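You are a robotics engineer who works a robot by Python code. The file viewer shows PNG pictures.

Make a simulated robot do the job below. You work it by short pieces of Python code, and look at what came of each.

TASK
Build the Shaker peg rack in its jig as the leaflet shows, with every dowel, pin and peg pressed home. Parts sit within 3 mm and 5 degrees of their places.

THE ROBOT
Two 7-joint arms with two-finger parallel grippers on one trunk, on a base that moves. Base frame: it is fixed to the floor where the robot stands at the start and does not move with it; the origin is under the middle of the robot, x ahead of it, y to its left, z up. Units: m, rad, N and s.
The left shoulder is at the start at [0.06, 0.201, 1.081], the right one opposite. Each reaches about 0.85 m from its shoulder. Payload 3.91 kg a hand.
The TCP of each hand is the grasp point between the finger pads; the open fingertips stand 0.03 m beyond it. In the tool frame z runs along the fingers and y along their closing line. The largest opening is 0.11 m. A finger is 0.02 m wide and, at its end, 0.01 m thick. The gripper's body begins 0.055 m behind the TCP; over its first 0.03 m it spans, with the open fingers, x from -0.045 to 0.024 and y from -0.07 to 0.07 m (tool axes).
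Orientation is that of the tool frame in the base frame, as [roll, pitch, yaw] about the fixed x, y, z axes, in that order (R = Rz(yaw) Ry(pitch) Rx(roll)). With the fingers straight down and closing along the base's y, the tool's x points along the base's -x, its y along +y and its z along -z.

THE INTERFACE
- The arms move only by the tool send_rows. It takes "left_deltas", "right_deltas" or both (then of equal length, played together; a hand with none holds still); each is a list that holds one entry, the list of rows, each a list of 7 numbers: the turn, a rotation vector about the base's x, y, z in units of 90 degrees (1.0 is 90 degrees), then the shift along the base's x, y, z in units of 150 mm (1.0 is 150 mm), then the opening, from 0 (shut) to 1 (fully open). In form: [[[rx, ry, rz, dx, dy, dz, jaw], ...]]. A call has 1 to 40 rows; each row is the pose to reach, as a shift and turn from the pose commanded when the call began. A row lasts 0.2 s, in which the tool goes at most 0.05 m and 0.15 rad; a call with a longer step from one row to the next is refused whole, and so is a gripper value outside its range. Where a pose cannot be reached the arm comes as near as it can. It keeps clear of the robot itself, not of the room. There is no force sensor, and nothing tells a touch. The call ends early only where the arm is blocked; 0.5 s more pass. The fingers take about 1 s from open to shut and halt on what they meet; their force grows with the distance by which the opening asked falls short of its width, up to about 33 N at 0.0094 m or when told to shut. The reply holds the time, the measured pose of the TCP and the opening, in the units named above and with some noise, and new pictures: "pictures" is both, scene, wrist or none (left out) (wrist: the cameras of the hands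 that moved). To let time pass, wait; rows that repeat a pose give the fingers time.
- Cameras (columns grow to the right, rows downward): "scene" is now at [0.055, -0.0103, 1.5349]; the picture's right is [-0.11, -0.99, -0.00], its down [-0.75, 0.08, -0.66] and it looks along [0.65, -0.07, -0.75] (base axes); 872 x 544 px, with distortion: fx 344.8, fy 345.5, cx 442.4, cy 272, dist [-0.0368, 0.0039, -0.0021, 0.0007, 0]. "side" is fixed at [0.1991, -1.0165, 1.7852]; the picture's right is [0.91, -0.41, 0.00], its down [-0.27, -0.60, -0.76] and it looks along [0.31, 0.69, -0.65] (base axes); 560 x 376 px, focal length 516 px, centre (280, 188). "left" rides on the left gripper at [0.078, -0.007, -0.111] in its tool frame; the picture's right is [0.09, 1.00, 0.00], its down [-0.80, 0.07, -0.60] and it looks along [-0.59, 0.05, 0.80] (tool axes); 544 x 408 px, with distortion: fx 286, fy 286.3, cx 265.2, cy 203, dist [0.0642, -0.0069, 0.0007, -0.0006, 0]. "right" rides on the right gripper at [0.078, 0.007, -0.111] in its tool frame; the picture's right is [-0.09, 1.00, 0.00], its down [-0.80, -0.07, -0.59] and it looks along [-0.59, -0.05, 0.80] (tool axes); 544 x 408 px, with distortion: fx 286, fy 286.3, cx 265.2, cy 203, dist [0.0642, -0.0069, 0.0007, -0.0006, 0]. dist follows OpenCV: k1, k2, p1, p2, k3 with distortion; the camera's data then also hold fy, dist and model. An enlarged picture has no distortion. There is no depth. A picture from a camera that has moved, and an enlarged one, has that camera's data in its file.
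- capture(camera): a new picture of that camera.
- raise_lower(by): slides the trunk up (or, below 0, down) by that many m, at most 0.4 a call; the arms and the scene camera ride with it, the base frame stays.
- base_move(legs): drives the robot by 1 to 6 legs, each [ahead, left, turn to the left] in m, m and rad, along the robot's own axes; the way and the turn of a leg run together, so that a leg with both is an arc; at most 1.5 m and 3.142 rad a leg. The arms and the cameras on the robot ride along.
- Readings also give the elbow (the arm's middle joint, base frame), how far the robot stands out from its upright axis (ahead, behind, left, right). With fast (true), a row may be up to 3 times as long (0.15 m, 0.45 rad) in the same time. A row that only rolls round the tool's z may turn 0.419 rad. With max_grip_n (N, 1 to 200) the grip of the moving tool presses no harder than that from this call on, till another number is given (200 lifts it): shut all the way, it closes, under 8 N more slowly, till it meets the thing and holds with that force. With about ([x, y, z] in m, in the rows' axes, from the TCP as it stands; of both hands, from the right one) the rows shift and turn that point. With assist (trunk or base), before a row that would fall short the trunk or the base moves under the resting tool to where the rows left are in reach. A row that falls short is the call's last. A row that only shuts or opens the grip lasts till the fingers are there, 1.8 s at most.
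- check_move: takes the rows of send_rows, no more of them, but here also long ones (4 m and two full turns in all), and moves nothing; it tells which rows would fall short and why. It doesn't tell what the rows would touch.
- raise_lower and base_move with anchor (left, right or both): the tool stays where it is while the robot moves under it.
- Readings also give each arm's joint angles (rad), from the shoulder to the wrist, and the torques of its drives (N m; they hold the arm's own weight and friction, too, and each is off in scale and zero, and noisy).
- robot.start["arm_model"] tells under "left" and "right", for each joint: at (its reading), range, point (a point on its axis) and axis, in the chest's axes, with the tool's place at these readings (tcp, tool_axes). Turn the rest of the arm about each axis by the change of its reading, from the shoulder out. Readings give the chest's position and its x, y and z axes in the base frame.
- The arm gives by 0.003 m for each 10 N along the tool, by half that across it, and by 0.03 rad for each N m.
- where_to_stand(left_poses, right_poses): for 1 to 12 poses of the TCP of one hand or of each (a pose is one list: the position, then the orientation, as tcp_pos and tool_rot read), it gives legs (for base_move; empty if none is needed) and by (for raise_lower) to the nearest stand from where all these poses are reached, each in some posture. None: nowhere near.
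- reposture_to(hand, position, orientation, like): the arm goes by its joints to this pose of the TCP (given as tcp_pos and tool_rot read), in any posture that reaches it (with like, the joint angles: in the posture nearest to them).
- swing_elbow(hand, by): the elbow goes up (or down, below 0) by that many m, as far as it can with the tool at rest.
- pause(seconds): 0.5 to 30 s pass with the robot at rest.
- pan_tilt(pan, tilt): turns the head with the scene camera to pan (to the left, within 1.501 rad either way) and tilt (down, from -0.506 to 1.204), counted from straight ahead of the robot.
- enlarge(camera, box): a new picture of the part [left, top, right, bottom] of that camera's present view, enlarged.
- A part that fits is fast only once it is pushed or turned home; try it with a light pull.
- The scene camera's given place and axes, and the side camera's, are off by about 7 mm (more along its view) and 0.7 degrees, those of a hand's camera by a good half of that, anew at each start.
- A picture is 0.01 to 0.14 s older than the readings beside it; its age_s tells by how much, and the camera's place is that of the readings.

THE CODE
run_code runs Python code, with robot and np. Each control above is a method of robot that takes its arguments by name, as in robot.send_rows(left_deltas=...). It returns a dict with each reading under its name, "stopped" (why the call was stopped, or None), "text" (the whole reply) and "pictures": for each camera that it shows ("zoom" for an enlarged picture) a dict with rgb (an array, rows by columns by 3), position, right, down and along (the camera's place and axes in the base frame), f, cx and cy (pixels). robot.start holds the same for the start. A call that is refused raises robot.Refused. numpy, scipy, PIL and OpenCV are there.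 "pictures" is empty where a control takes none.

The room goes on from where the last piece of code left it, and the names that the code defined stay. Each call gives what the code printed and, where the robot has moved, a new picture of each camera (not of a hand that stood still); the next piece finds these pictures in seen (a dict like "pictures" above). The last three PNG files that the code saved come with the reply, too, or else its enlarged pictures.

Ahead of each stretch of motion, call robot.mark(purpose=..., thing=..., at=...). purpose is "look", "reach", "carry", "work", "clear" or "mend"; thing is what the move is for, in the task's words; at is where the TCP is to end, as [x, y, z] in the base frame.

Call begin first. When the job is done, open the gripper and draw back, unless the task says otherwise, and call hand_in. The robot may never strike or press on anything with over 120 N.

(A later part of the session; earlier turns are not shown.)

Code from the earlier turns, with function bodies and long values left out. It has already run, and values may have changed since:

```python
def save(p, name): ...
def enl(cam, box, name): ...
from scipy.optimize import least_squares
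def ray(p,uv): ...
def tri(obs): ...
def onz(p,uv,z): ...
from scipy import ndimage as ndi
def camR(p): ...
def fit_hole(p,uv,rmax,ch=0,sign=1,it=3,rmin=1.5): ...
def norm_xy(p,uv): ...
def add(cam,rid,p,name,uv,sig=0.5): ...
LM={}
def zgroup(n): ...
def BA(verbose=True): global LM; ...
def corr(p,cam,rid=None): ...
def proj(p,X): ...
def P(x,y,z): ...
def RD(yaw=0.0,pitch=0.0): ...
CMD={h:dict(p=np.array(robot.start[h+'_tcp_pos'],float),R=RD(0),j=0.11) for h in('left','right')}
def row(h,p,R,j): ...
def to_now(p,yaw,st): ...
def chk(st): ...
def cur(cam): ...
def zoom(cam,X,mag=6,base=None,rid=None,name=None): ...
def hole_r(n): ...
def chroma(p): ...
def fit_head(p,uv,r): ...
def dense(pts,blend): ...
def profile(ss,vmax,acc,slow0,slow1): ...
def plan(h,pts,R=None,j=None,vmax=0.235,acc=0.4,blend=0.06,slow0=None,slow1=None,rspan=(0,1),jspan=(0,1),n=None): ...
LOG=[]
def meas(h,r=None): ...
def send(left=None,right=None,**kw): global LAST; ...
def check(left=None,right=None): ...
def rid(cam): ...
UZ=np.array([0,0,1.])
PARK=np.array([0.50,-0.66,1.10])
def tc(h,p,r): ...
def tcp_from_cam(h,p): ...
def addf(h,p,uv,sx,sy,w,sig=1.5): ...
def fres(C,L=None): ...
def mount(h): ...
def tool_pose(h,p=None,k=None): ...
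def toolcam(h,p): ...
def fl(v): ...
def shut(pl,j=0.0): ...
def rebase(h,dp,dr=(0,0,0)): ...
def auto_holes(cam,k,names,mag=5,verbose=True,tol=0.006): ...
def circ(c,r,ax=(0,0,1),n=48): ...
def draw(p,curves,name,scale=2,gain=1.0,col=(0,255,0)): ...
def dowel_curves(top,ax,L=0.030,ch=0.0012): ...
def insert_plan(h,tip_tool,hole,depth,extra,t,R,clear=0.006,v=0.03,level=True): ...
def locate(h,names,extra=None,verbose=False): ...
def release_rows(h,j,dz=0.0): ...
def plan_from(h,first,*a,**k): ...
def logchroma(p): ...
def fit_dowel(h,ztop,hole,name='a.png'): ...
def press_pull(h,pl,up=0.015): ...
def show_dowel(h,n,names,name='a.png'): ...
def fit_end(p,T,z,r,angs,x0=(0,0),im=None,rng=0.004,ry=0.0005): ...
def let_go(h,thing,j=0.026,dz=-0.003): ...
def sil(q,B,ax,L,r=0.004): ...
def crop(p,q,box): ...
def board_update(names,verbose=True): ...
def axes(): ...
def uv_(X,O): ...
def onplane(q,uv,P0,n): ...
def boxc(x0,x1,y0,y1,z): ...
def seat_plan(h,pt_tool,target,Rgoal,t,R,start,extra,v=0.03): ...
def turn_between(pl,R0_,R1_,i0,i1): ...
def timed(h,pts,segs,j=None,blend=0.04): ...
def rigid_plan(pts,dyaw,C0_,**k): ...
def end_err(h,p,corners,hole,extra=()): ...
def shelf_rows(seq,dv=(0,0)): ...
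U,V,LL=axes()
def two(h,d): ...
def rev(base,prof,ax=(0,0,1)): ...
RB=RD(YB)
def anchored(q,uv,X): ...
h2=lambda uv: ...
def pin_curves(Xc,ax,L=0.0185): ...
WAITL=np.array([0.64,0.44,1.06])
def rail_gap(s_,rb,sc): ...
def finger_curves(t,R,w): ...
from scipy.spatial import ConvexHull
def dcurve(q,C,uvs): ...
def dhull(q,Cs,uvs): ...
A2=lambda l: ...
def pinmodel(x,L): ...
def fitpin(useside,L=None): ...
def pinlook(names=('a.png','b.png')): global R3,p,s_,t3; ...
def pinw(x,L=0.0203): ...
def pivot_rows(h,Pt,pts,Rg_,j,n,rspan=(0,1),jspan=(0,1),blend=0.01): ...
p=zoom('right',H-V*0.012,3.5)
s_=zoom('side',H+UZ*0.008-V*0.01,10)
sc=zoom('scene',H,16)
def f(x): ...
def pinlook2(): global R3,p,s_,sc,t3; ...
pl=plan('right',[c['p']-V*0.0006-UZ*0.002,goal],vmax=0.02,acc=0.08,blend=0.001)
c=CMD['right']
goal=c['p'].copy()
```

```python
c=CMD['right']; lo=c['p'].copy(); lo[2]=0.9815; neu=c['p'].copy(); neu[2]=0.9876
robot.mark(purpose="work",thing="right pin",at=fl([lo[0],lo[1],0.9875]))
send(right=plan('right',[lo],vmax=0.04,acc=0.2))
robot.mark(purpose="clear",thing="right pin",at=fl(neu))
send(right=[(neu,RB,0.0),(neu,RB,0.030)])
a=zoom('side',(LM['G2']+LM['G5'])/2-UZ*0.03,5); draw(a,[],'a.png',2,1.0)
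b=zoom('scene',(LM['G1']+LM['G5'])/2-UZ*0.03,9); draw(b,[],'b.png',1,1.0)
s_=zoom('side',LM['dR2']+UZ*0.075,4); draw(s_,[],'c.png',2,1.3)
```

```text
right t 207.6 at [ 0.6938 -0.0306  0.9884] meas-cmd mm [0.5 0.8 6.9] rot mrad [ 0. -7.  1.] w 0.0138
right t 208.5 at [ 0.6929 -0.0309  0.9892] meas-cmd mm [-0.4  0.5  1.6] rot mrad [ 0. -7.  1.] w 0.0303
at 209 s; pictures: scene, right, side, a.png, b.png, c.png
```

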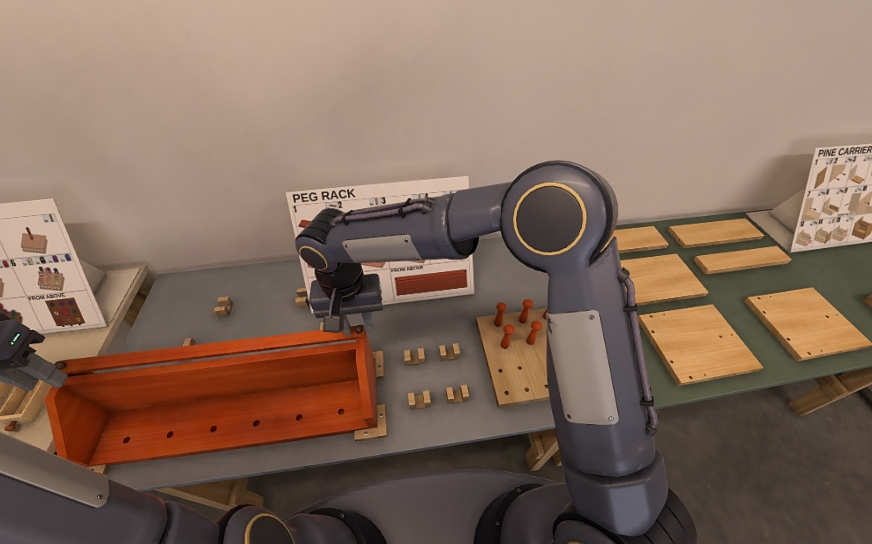

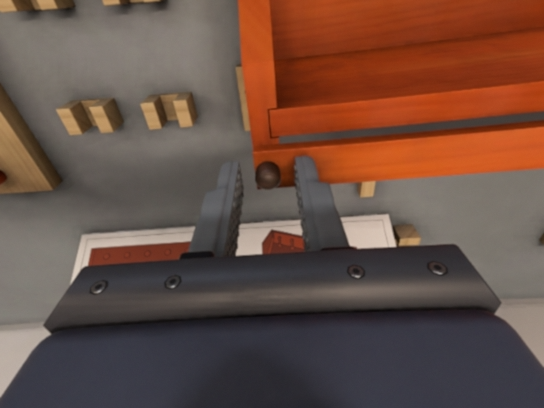

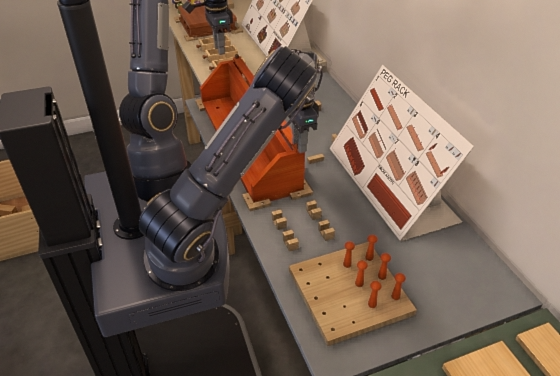

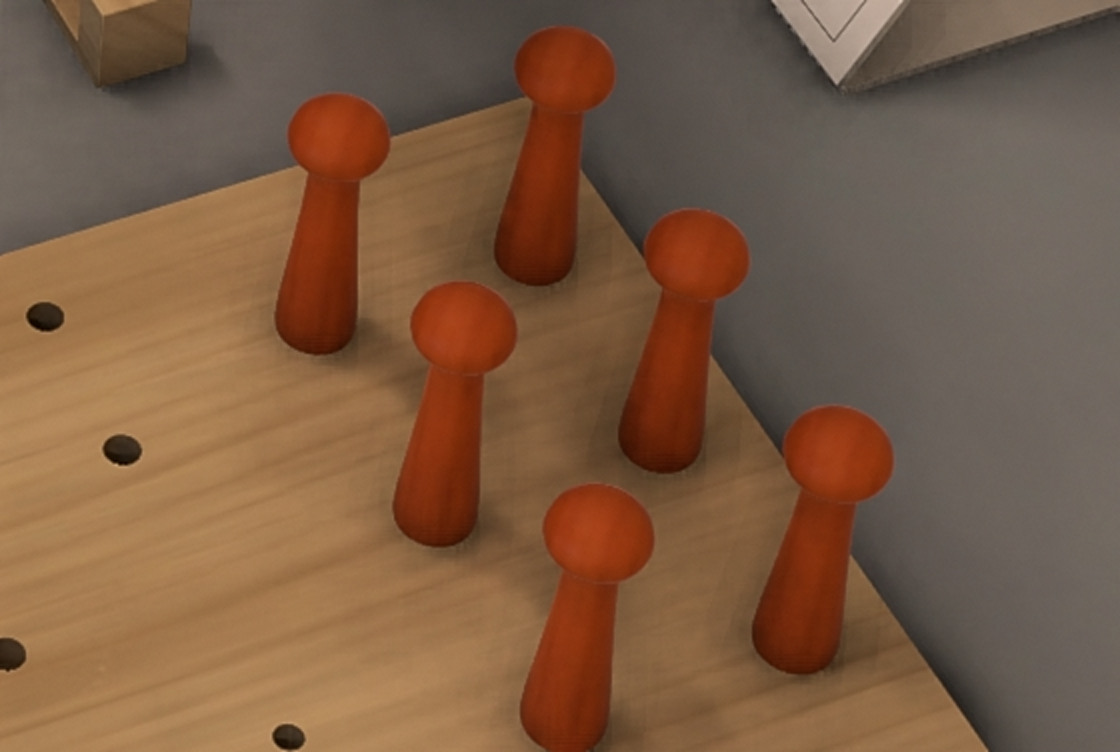

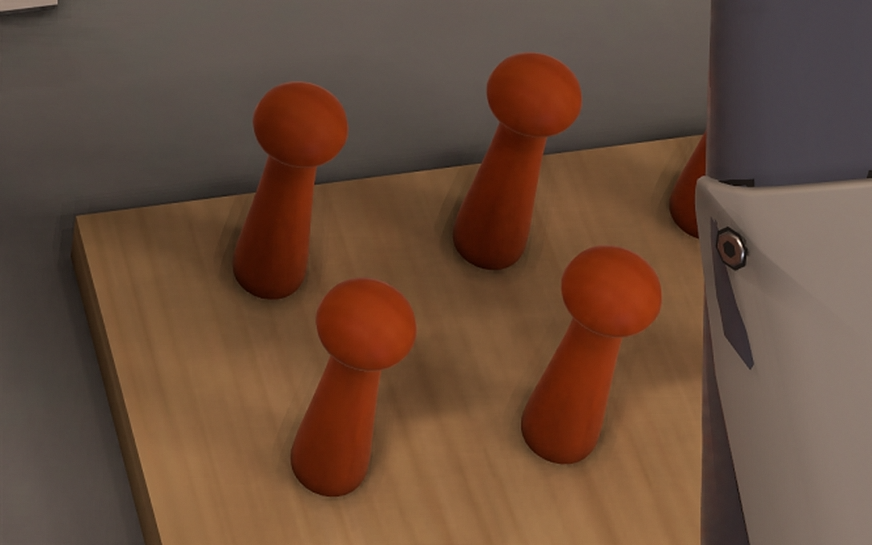

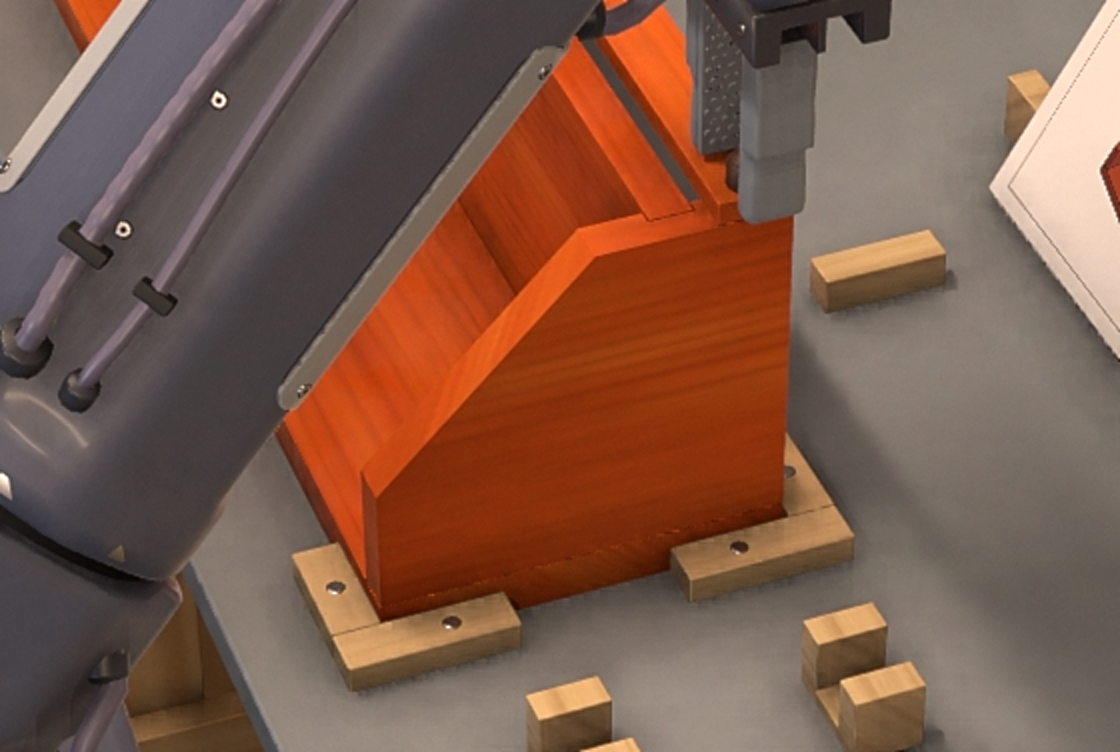

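```python
def redmask_edges(p):
    a=ndi.gaussian_filter(p['rgb'].astype(float),(0.7,0.7,0)); return (a[:,:,0]-a[:,:,1])/(a[:,:,0]+a[:,:,1]+5)
def ell_rings(C,ra,rz,ax=UZ,n=9):
    return [circ(C+np.array(ax)*rz*np.sin(t),ra*np.cos(t),ax,40) for t in np.linspace(-1.45,1.45,n)]
def outline(q,rings):
    P=proj(q,np.vstack(rings)); h=ConvexHull(P); return P[h.vertices]
def edge_pts(p,poly,rng=6,sel=None,n=60):
    """edge points (red inside) near a closed outline"""
    im=redmask_edges(p); Pc=np.vstack([poly,poly[:1]]); s=np.r_[0,np.cumsum(np.linalg.norm(np.diff(Pc,axis=0),axis=1))]
    t=np.linspace(0,s[-1],n,endpoint=False); f=lambda t:np.c_[np.interp(t%s[-1],s,Pc[:,0]),np.interp(t%s[-1],s,Pc[:,1])]
    P=f(t); d=f(t+2)-f(t-2); nr=np.c_[d[:,1],-d[:,0]]; nr/=np.linalg.norm(nr,axis=1)[:,None]
    if ((P-P.mean(0))*nr).sum()<0: nr=-nr
    r=np.arange(-rng,rng+.01,0.2); out=[]
    for x,m in zip(P,nr):
        v=ndi.map_coordinates(im,[x[1]+r*m[1],x[0]+r*m[0]],order=1,mode='nearest'); hi,lo=v[:5].mean(),v[-5:].mean()
        if hi>0.4 and hi-lo>0.2:
            i=np.argmax(v<(hi+lo)/2); out.append(x+m*(r[i]-0.1))
    return np.array(out)
qa,qb=corr(a,'side'),corr(b,'scene')
res={}
for g in ['G1','G2','G4','G5']:
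    C=LM[g].copy(); Bs=np.array([C[0],C[1],0.8195])
    E=[(q,edge_pts(pp,outline(q,ell_rings(C,0.012,0.009,n=21)))) for q,pp in((qa,a),(qb,b))]
    def f(x): 
        rg=ell_rings(C+x[:3]/1000,x[3]/1000,x[4]/1000,n=31); return np.concatenate([dhull(q,rg,e) for q,e in E])
    s=least_squares(f,[0.1,0.1,0.1,12,9],loss='soft_l1',f_scale=0.3,diff_step=1e-2); print(g,s.x.round(2),np.abs(s.fun).mean().round(2),[len(e) for q,e in E])
cv_=lambda C:ell_rings(C,0.012,0.009)+rev([C[0],C[1],0.8195],[(0,0.009),(0.004,0.01),(0.058,0.006)])
draw(a,[(qa,x) for g in['G1','G3','G5','G6'] for x in cv_(LM[g])],'a.png',2,1.3); draw(b,[(qb,x) for g in['G1','G5'] for x in cv_(LM[g])],'b.png',1,1.3)
pl=enl('scene',[415,232,475,270],'c.png')
```

```text
G1 [ 0.01 -0.21 -0.26 11.92  8.41] 0.3 [51, 50]
G2 [ 0.08 -0.24 -0.3  11.91  8.46] 0.27 [51, 50]
G4 [ 0.13 -0.23 -0.25 11.93  8.51] 0.21 [51, 50]
G5 [ 0.02 -0.22 -0.18 11.95  8.49] 0.23 [51, 50]
at 209 s; pictures: a.png, b.png, c.png
```

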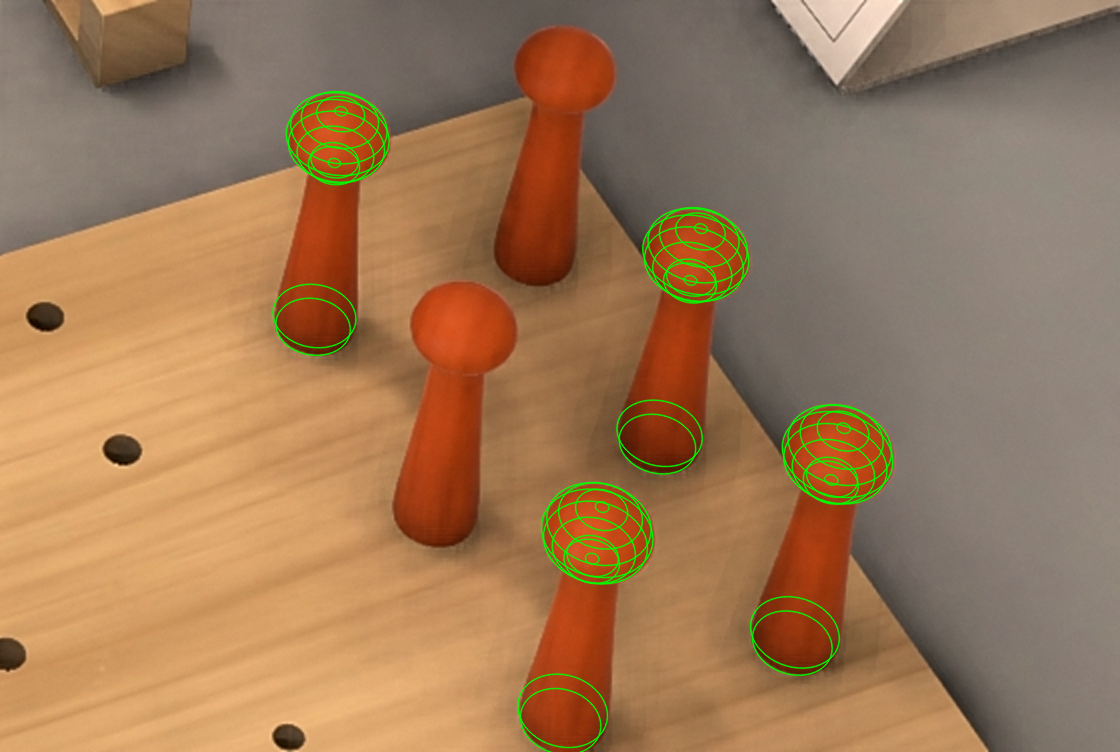

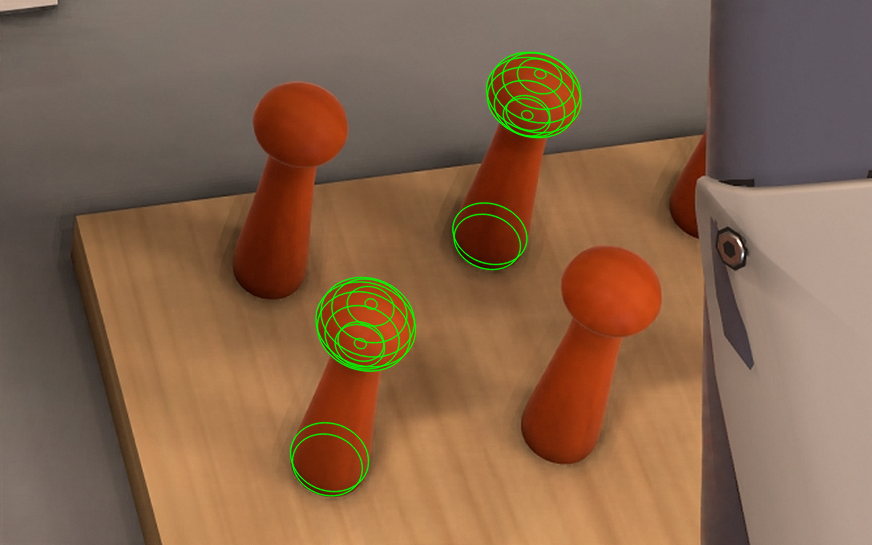

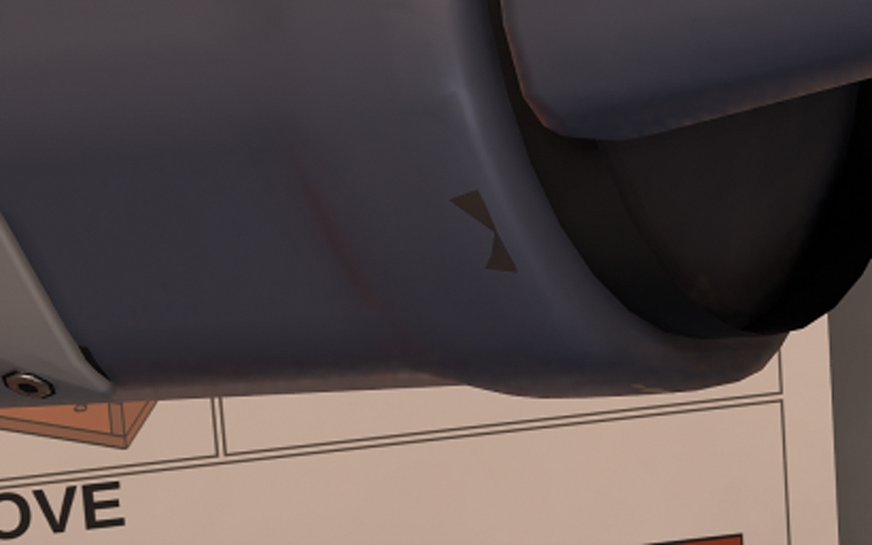

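```python
HZ=0.012   # head centre along the fingers
ZG=0.887+HZ
for g in ['G1','G2','G3','G4','G5','G6']: LM[g]=LM[g]+np.array([0,-0.0002,0]); LM[g][2]=0.887
P3=lambda X,z:np.array([X[0],X[1],z])
for h,pairs in dict(right=[('G3','p4'),('G6','p5'),('G5','p6')],left=[('G1','p1'),('G4','p2'),('G2','p3')]).items():
    for g,hn in pairs:
        pts=[P3(LM[g],1.02),P3(LM[g],ZG),P3(LM[g],1.02),P3(LM[hn],1.02),P3(LM[hn],ZG-0.018)]
        if h=='left': pts=[np.array([0.64,0.0,1.06])]+pts
        print(h,g,hn,check(**{h:[(x,RB,0.04) for x in pts]})[:400])
```

```text
right G3 p4 every row is in reach
right G6 p5 every row is in reach
right G5 p6 every row is in reach
left G1 p1 left hand would fall short: row 1, 2, 3, 4, 5 (row 1: the arm would meet the other arm; short by 0.055 m and 0.0 rad; another posture of the arm reaches the last pose; with assist the robot looks for a place from which the rows are in reach)
left G4 p2 left hand would fall short: row 1, 2, 3, 4, 5 (row 1: the arm would meet the other arm; short by 0.055 m and 0.0 rad; another posture of the arm reaches the last pose; with assist the robot looks for a place from which the rows are in reach)
left G2 p3 left hand would fall short: row 1, 2, 3, 4, 5 (row 1: the arm would meet the other arm; short by 0.055 m and 0.0 rad; another posture of the arm reaches the last pose; with assist the robot looks for a place from which the rows are in reach)
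at 209 s; pictures: scene, side
```

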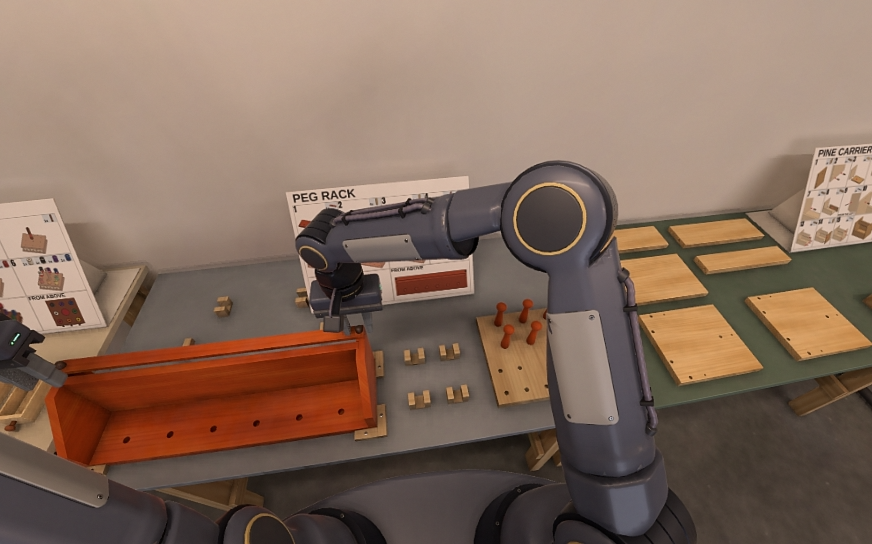

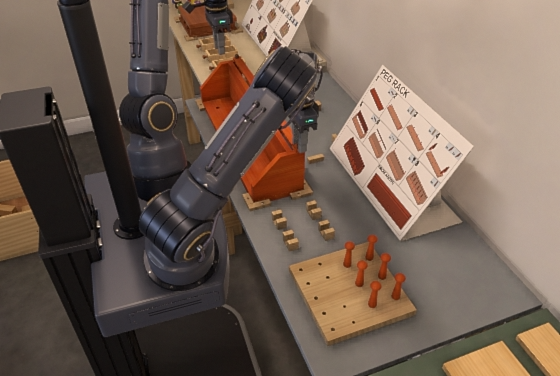

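```python
for g,hn in [('G1','p1'),('G4','p2'),('G2','p3')]:
    pts=[np.array(WAITL),np.array([0.64,0.0,1.04]),P3(LM[g],1.02),P3(LM[g],ZG),P3(LM[g],1.02),P3(LM[hn],1.02),P3(LM[hn],ZG-0.018)]
    print(g,hn,check(left=[(x,RB,0.04) for x in pts],right=[(np.array(PARK),RB,0.04)])[:300])
print(check(right=[(x,RB,0.04) for x in [P3(LM['p6'],1.02),P3(LM['p3'],1.02),P3(LM['p3'],0.92),P3(LM['p3'],ZG-0.018)]])[:400])
```

```text
G1 p1 every row is in reach
G4 p2 every row is in reach
G2 p3 every row is in reach
right hand would fall short: row 2, 3, 4 (row 2: joint 4 at its end (1 is at the shoulder); short by 0.039 m and 0.0 rad; no clear posture reaches the last pose from here; it does with the base 0.071 m ahead and 0.071 to the left; it does with the tool turned by [0.524, -0.035, 0.0] rad about the base axes; with assist the robot looks for a place from which the rows are in reach)
at 209 s; pictures: scene, side
```

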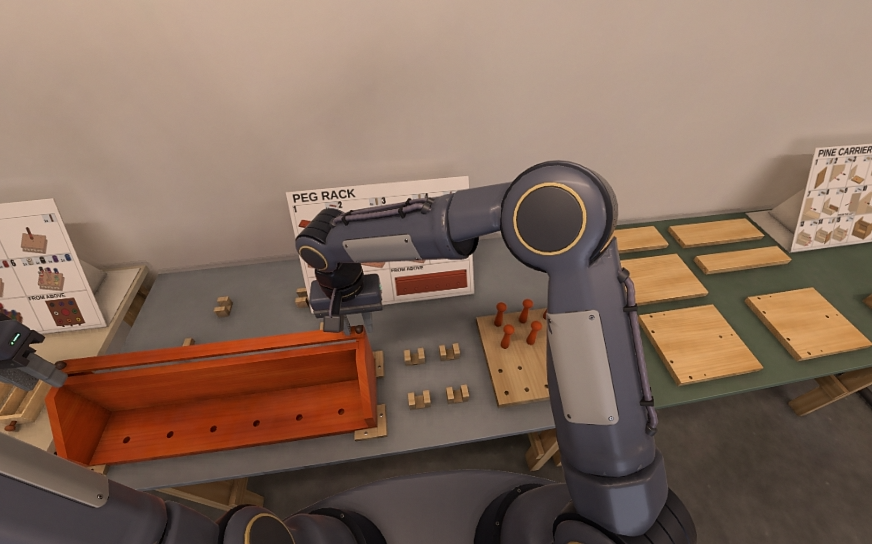

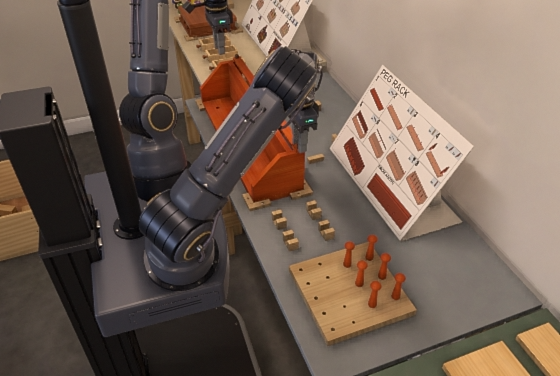

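```python
OFF=dict(right=np.array([0.0008,0.0004,0.0006]),left=np.array([0.0,-0.001,-0.0005]))
c=CMD['right']; G=P3(LM['G3'],ZG)-OFF['right']
pl=plan('right',[P3(c['p'],1.04),P3(G,0.98),G],RB,0.042,blend=[0.03,0.05],slow0=(0.015,0.08),slow1=(0.015,0.06),jspan=(0.3,0.6))
for x in pl: print(np.round(x[0],3),end='')
print(len(pl),check(right=pl))
robot.mark(purpose="reach",thing="peg",at=fl(G))
send(right=shut(pl))
p=zoom('right',LM['G3']-UZ*0.04,2.5); t3,R3=tool_pose('right'); print('tcp-head',uv_(t3,LM['G3']).round(1))
draw(p,[(corr(p,'right'),x) for x in cv_(LM['G3'])],'a.png',2,1.4)
a=zoom('side',LM['G3']-UZ*0.025,8); draw(a,[(corr(a,'side'),x) for x in cv_(LM['G3'])[-3:]],'b.png',2,1.3)
```

```text
[ 0.693 -0.031  0.995][ 0.693 -0.031  1.012][ 0.692 -0.047  1.035][ 0.69  -0.089  1.032][ 0.688 -0.134  1.026][ 0.685 -0.178  1.019][ 0.683 -0.223  1.013][ 0.68  -0.267  1.007][ 0.678 -0.312  1.001][ 0.675 -0.357  0.995][ 0.673 -0.401  0.988][ 0.671 -0.443  0.974][ 0.67  -0.46   0.941][ 0.67  -0.46   0.918][ 0.67  -0.46   0.905][ 0.67  -0.46   0.898]16 every row is in reach
right t 214.0 at [ 0.67   -0.4587  0.8985] meas-cmd mm [0.3 1.8 0.1] rot mrad [ 0. -6.  1.] w 0.0226
tcp-head [ 0.9 -1.8 11.4]
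at 214 s; pictures: scene, right, side, a.png, b.png
```

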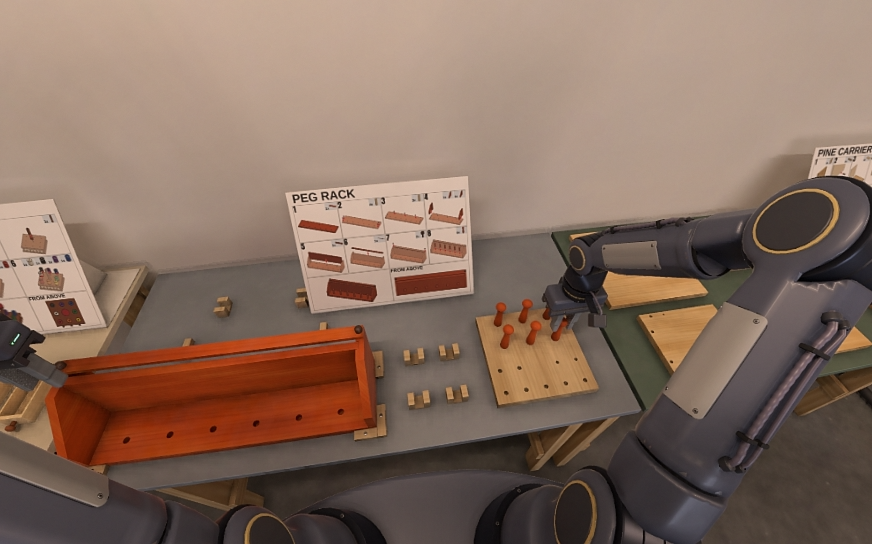

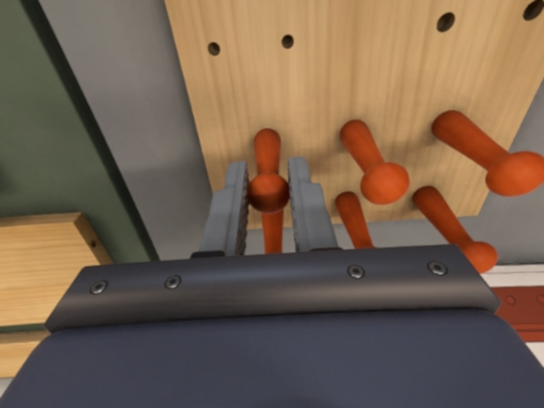

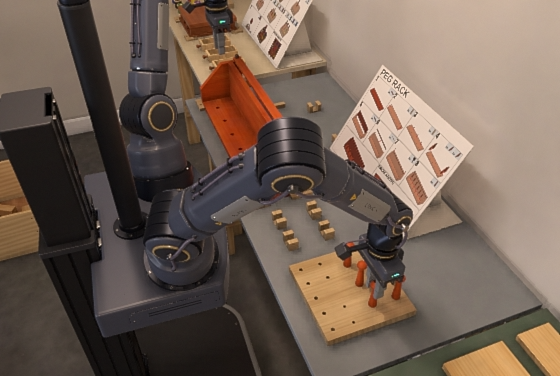

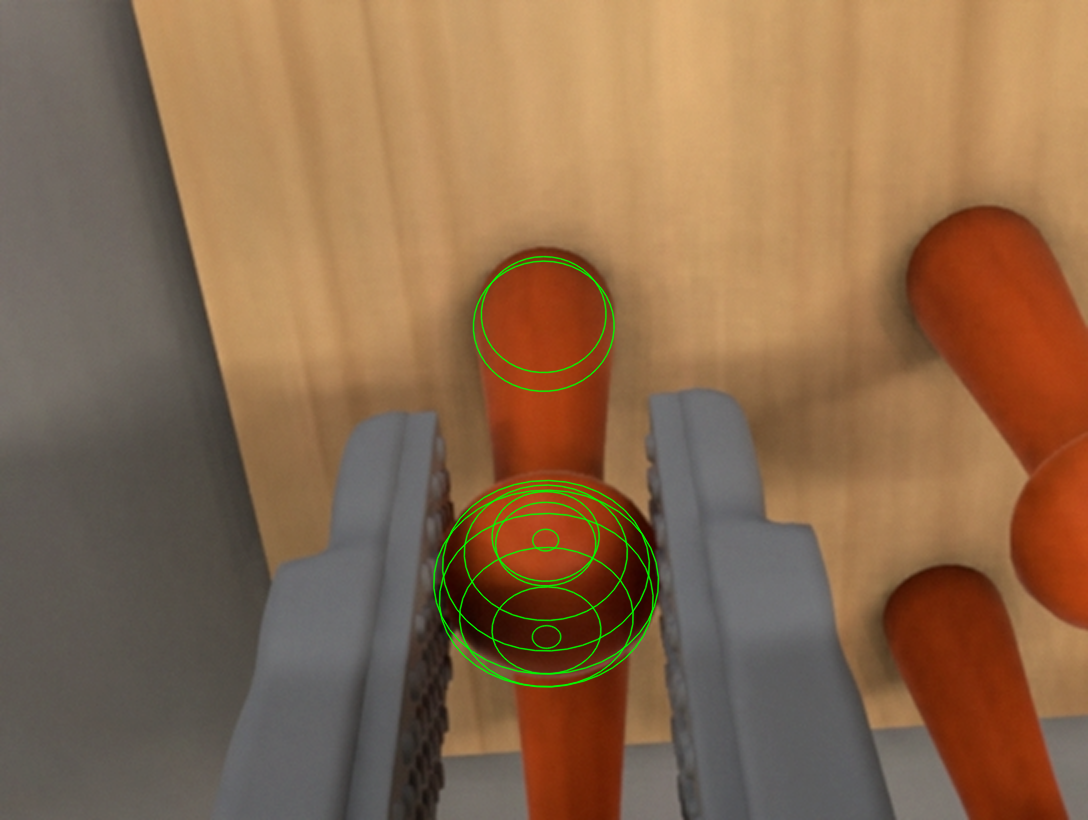

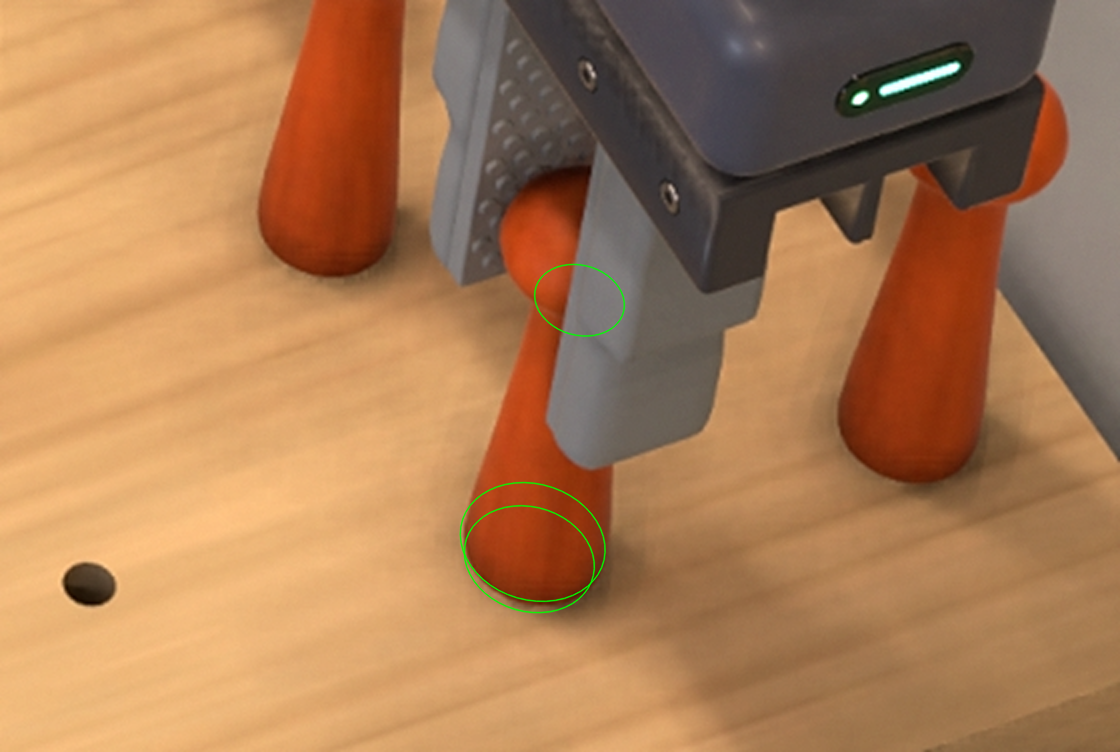

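```python
def board_uv(X): return (X-LM['dR1'])@U,(X-LM['dR1'])@V
def clearance(h,pl,tiplen=0.0985,skip=(),placed=()):
    """least vertical room under the carried peg's tip, over sides, shelf and other pegs"""
    P=np.array([CMD[h]['p']]+[x[0] for x in pl]); P=np.vstack([np.linspace(P[i],P[i+1],8) for i in range(len(P)-1)]); worst={}
    for X in P:
        u,v=board_uv(X); z=X[2]-tiplen
        for nm,u0 in(('sideR',0),('sideL',0.544)):
            if abs(u-u0)<0.008+0.014 and v>-0.03: worst[nm]=min(worst.get(nm,9),z-np.interp(v+0.012,[-0.014,0.054],[0.868,0.948]))
        if -0.02<u<0.56 and v>0.0776-0.014: worst['shelf']=min(worst.get('shelf',9),z-0.97)
        for g in [k for k in ['G1','G2','G3','G4','G5','G6'] if k not in skip]+list(placed):
            if np.linalg.norm((X-LM[g])[:2])<0.026: worst[g]=min(worst.get(g,9),z-0.896)
    return {k:round(v*1000,1) for k,v in worst.items()}
TAKEN=['G3']; PLACED=[]
c=CMD['right']; goal=P3(LM['p4'],0.926)-OFF['right']
via=P3(LM['dR1']+V*0.002,1.02)
pl=plan('right',[P3(c['p'],1.025),via,P3(goal,1.005),goal],RB,blend=[0.06,0.1,0.055],slow0=(0.02,0.07),slow1=(0.008,0.05))
print(len(pl),clearance('right',pl,skip=TAKEN),check(right=pl))
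for x in pl: print(np.round(x[0],3),end='')
```

```text
22 {'G2': np.float64(25.8), 'sideR': np.float64(7.8)} every row is in reach
[ 0.67  -0.46   0.906][ 0.67 -0.46  0.92][ 0.67  -0.46   0.944][ 0.669 -0.459  0.983][ 0.664 -0.433  1.019][ 0.655 -0.388  1.024][ 0.646 -0.342  1.024][ 0.637 -0.296  1.023][ 0.628 -0.251  1.023][ 0.619 -0.205  1.022][ 0.61  -0.159  1.022][ 0.601 -0.114  1.021][ 0.594 -0.067  1.02 ][ 0.591 -0.021  1.018][0.591 0.025 1.016][0.593 0.072 1.014][0.598 0.118 1.011][0.603 0.164 1.006][0.606 0.198 0.979][0.607 0.203 0.948][0.607 0.203 0.932][0.607 0.203 0.925]
at 214 s; pictures: scene, side
```

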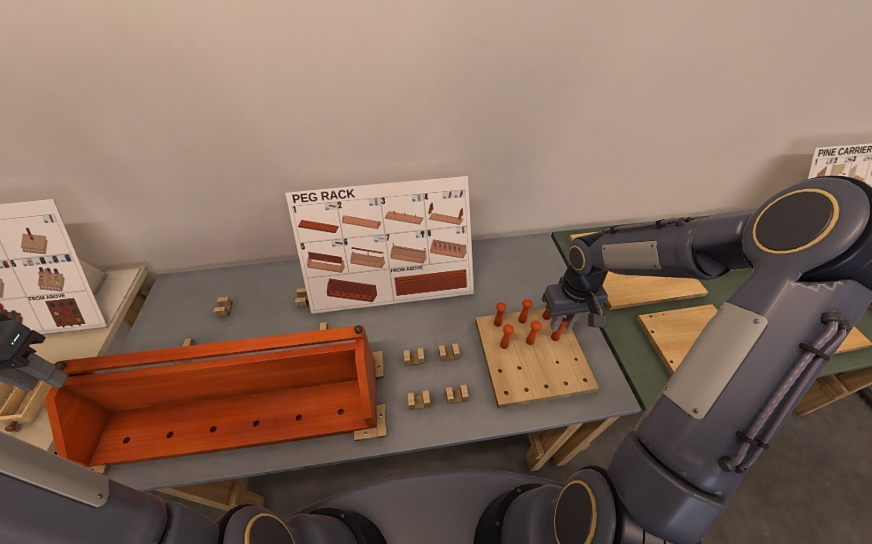

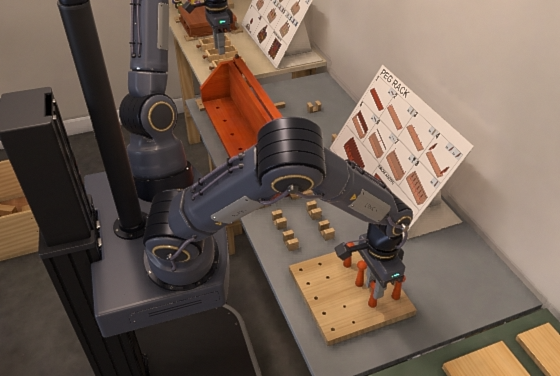

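```python
via=P3(LM['dR1']-V*0.016,1.03)
pl=plan('right',[P3(c['p'],1.03),via,P3(goal,1.005),goal],RB,blend=[0.06,0.1,0.055],slow0=(0.02,0.07),slow1=(0.008,0.05))
cl=clearance('right',pl,skip=TAKEN); print(len(pl),cl,check(right=pl))
assert min(cl.values())>18
robot.mark(purpose="carry",thing="peg",at=fl(goal))
send(right=pl)
board_update(['p1','p2','p3'])
t3,R3=locate('right',['p3','p5','p6','p2'],verbose=True)
def peglook(h,hn,zc=0.012):
    global p,s_,sc
    X=LM[hn]+UZ*zc
    p=zoom(h,X,6); s_=zoom('side',X,14); sc=zoom('scene',X,16)
    draw(p,[(corr(p,h,rid(h)),circ(LM[hn],0.0064))],'a.png',2,1.5); draw(s_,[(corr(s_,'side'),circ(LM[hn],0.0064))],'b.png',2,1.5); draw(sc,[(corr(sc,'scene'),circ(LM[hn],0.0064))],'c.png',1,1.5)
peglook('right','p4')
```

```text
23 {'G2': np.float64(30.0), 'sideR': np.float64(35.3)} every row is in reach
right t 219.6 at [0.6076 0.2028 0.9256] meas-cmd mm [ 1.  -0.2  0.2] rot mrad [ 0. -6.  1.] w 0.0226
board from ['p1', 'p3'] shift mm [-0.95 -0.24] turn mrad 0.00
right p3 off mm [-0.5  0. ] dia 12.92 0.15 1.0 True
right p5 off mm [-0.5  0.5] dia 12.92 0.16 0.99 True
right p6 off mm [-0.5  0.9] dia 12.82 0.15 0.99 True
right p2 off mm [-0.5  0.1] dia 12.92 0.16 1.0 True
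right90 ['p3', 'p5', 'p6', 'p2'] fix [ 0.4  0.4 -0.3 -0.6 -2.  -0.6] res 0.5 tcp [0.6067 0.2041 0.9278] [-3.1401  0.0033  3.0912]
at 220 s; pictures: scene, right, side, a.png, b.png, c.png
```

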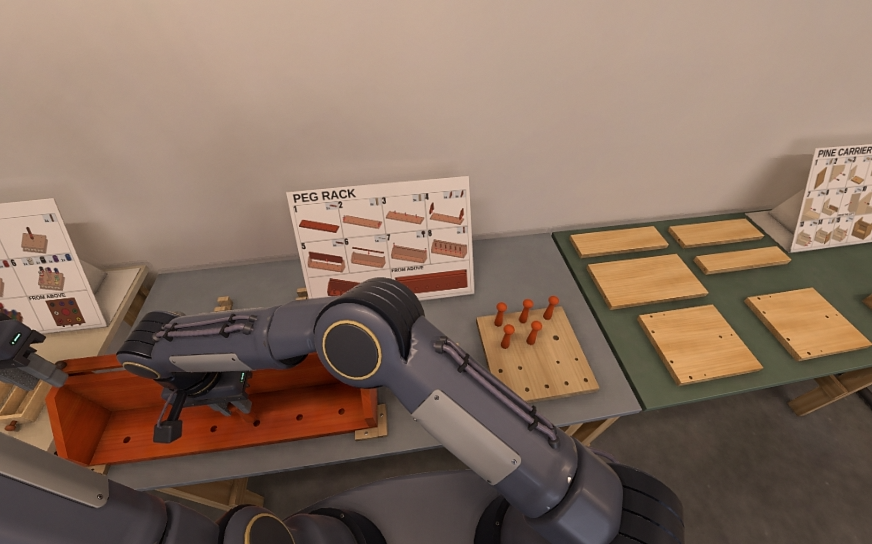

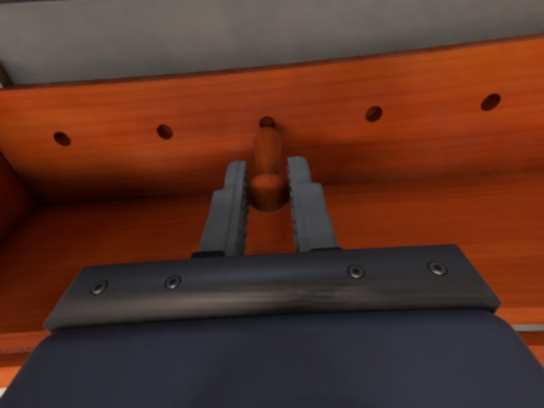

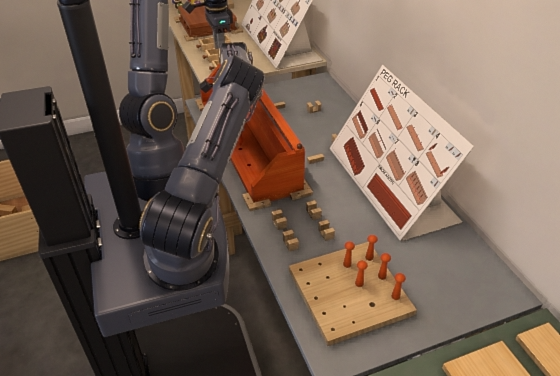

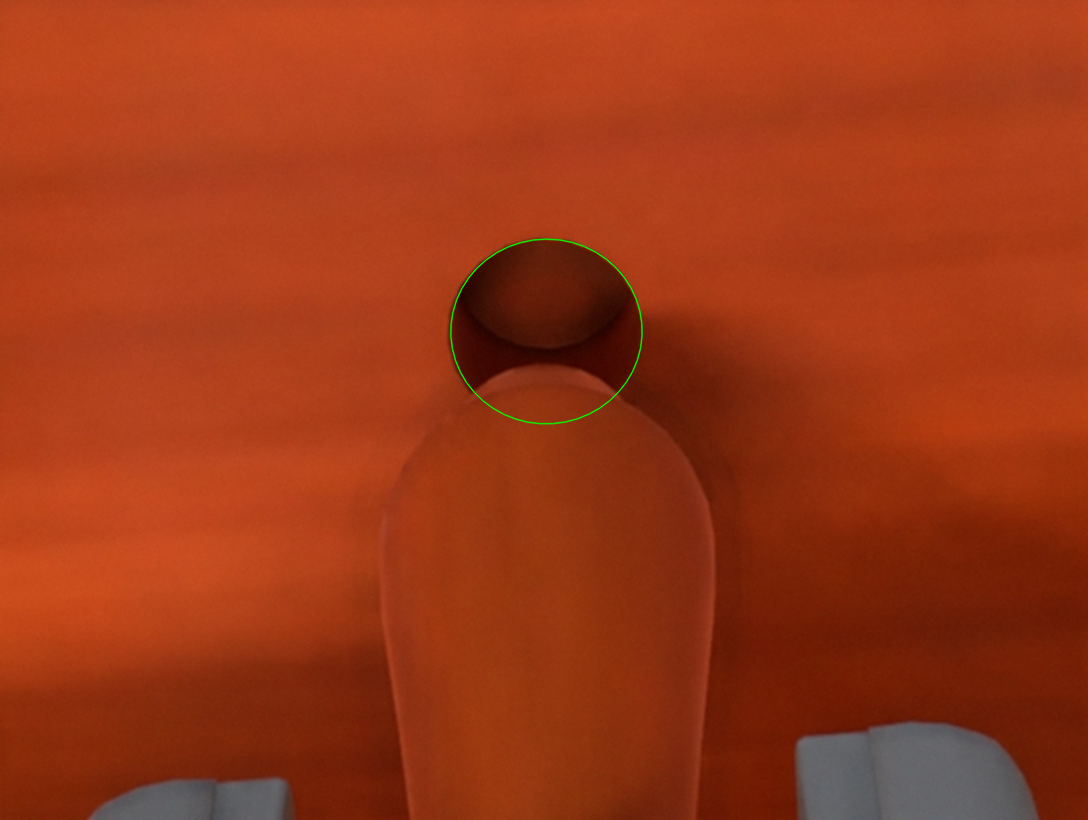

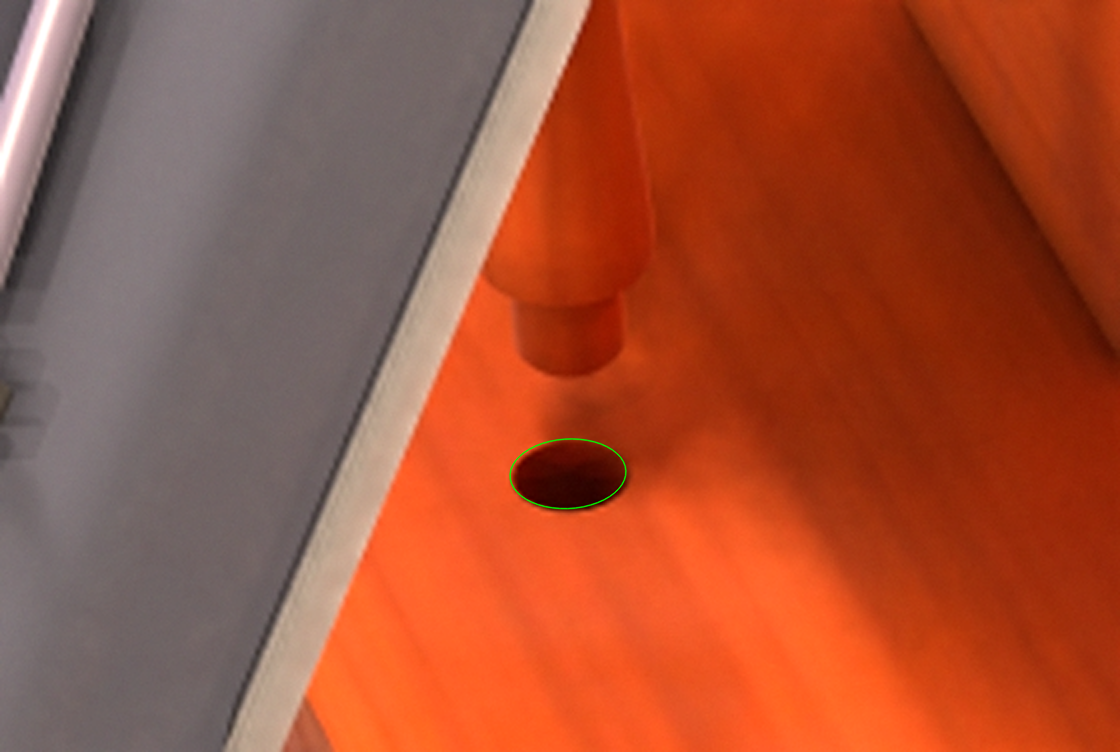

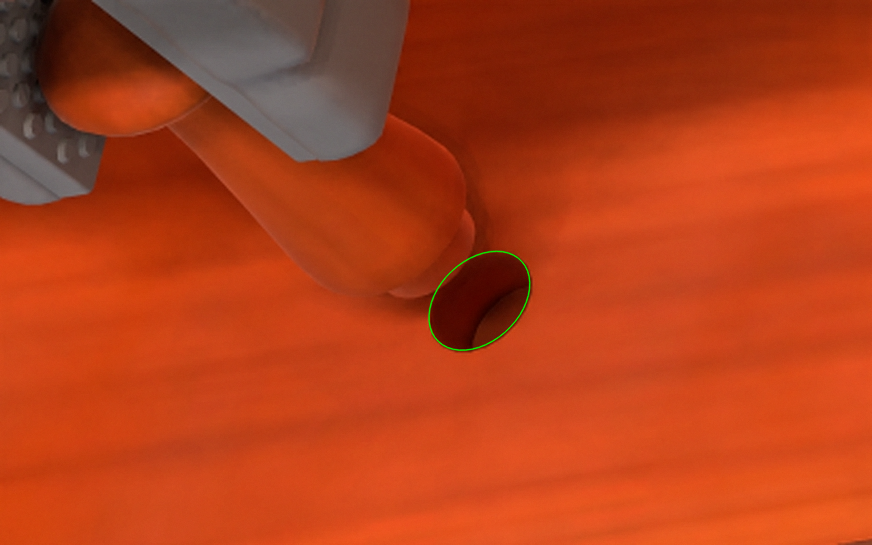

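```python
hole=LM['p4']
qh=corr(p,'right',rid('right')); qs=anchored(corr(s_,'side'),h2((570,475)),hole); qc=anchored(corr(sc,'scene'),(480.3,301.3),hole)
obs=[(qs,'t',A2([(514,305),(517,345),(622,300),(624,335),(530,365),(570,377),(607,366)])),(qs,'b',A2([(487,277),(515,299),(565,306),(620,291),(645,270),(654,235),(640,120),(618,10)])),
(qh,'t',A2([(482,388),(510,370),(548,364),(585,371),(615,390)])),(qh,'b',A2([(548,386),(470,402),(405,465),(383,520),(381,570),(640,410),(695,470),(714,540),(410,810),(697,810)])),
(qc,'t',np.array([(470,215),(475,235),(465,258),(440,285),(415,297),(392,295)],float)),(qc,'b',np.array([(430,135),(460,170),(466,205),(450,243),(410,280),(380,293),(340,289),(300,265),(200,160)],float))]
def pegm(S,ax,m):
    L,ch,rt,r0,z1,r1,r2=np.array(m)/1000
    return [circ(S+ax*z,r,ax,90) for z,r in[(-L,rt-ch),(-L+ch,rt),(0,rt)]],[circ(S+ax*z,r,ax,90) for z,r in[(0,r0),(z1,r1),(0.058,r2)]]
def unpack(x,hole):
    ax=UZ+U*x[3]+V*x[4]; return hole+(U*x[0]+V*x[1]+UZ*x[2])/1000,ax/np.linalg.norm(ax)
def f(x):
    S,ax=unpack(x,hole); t_,b_=pegm(S,ax,x[5:]); r=[dhull(q,t_ if k=='t' else b_,e)/(q['f']/np.linalg.norm(S-q['position'])/1000)/0.15 for q,k,e in obs]
    return np.r_[np.concatenate(r),x[3]/0.02,x[4]/0.02,(x[6]-1)/0.5,(x[11]-6)/1]
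s=least_squares(f,[0.1,0.1,29,0.001,0.001,13,1,6,9,4,10,6],diff_step=1e-3); print(s.x.round(3),s.cost)
PEG=s.x[5:].copy(); S,ax=unpack(s.x,hole); t_,b_=pegm(S,ax,PEG); tipw=S-ax*PEG[0]/1000; print('tip',uv_(tipw,hole).round(2),'shoulder in tool',(R3.inv().apply(S-t3)*1000).round(1),'tip in tool',(R3.inv().apply(tipw-t3)*1000).round(1))
draw(p,[(qh,x) for x in t_+b_],'a.png',2,1.5); draw(s_,[(qs,x) for x in t_+b_],'b.png',2,1.3); draw(sc,[(qc,x) for x in t_+b_],'c.png',1,1.5)
```

```text
[-0.013  0.944 29.802  0.003 -0.004 12.907  1.204  6.04   9.487  3.299 10.017  5.66 ] 26.546641589025867
tip [-0.06  0.99 16.9 ] shoulder in tool [-1.4 -0.4 79.9] tip in tool [-1.4 -0.5 92.8]
at 220 s; pictures: a.png, b.png, c.png
```

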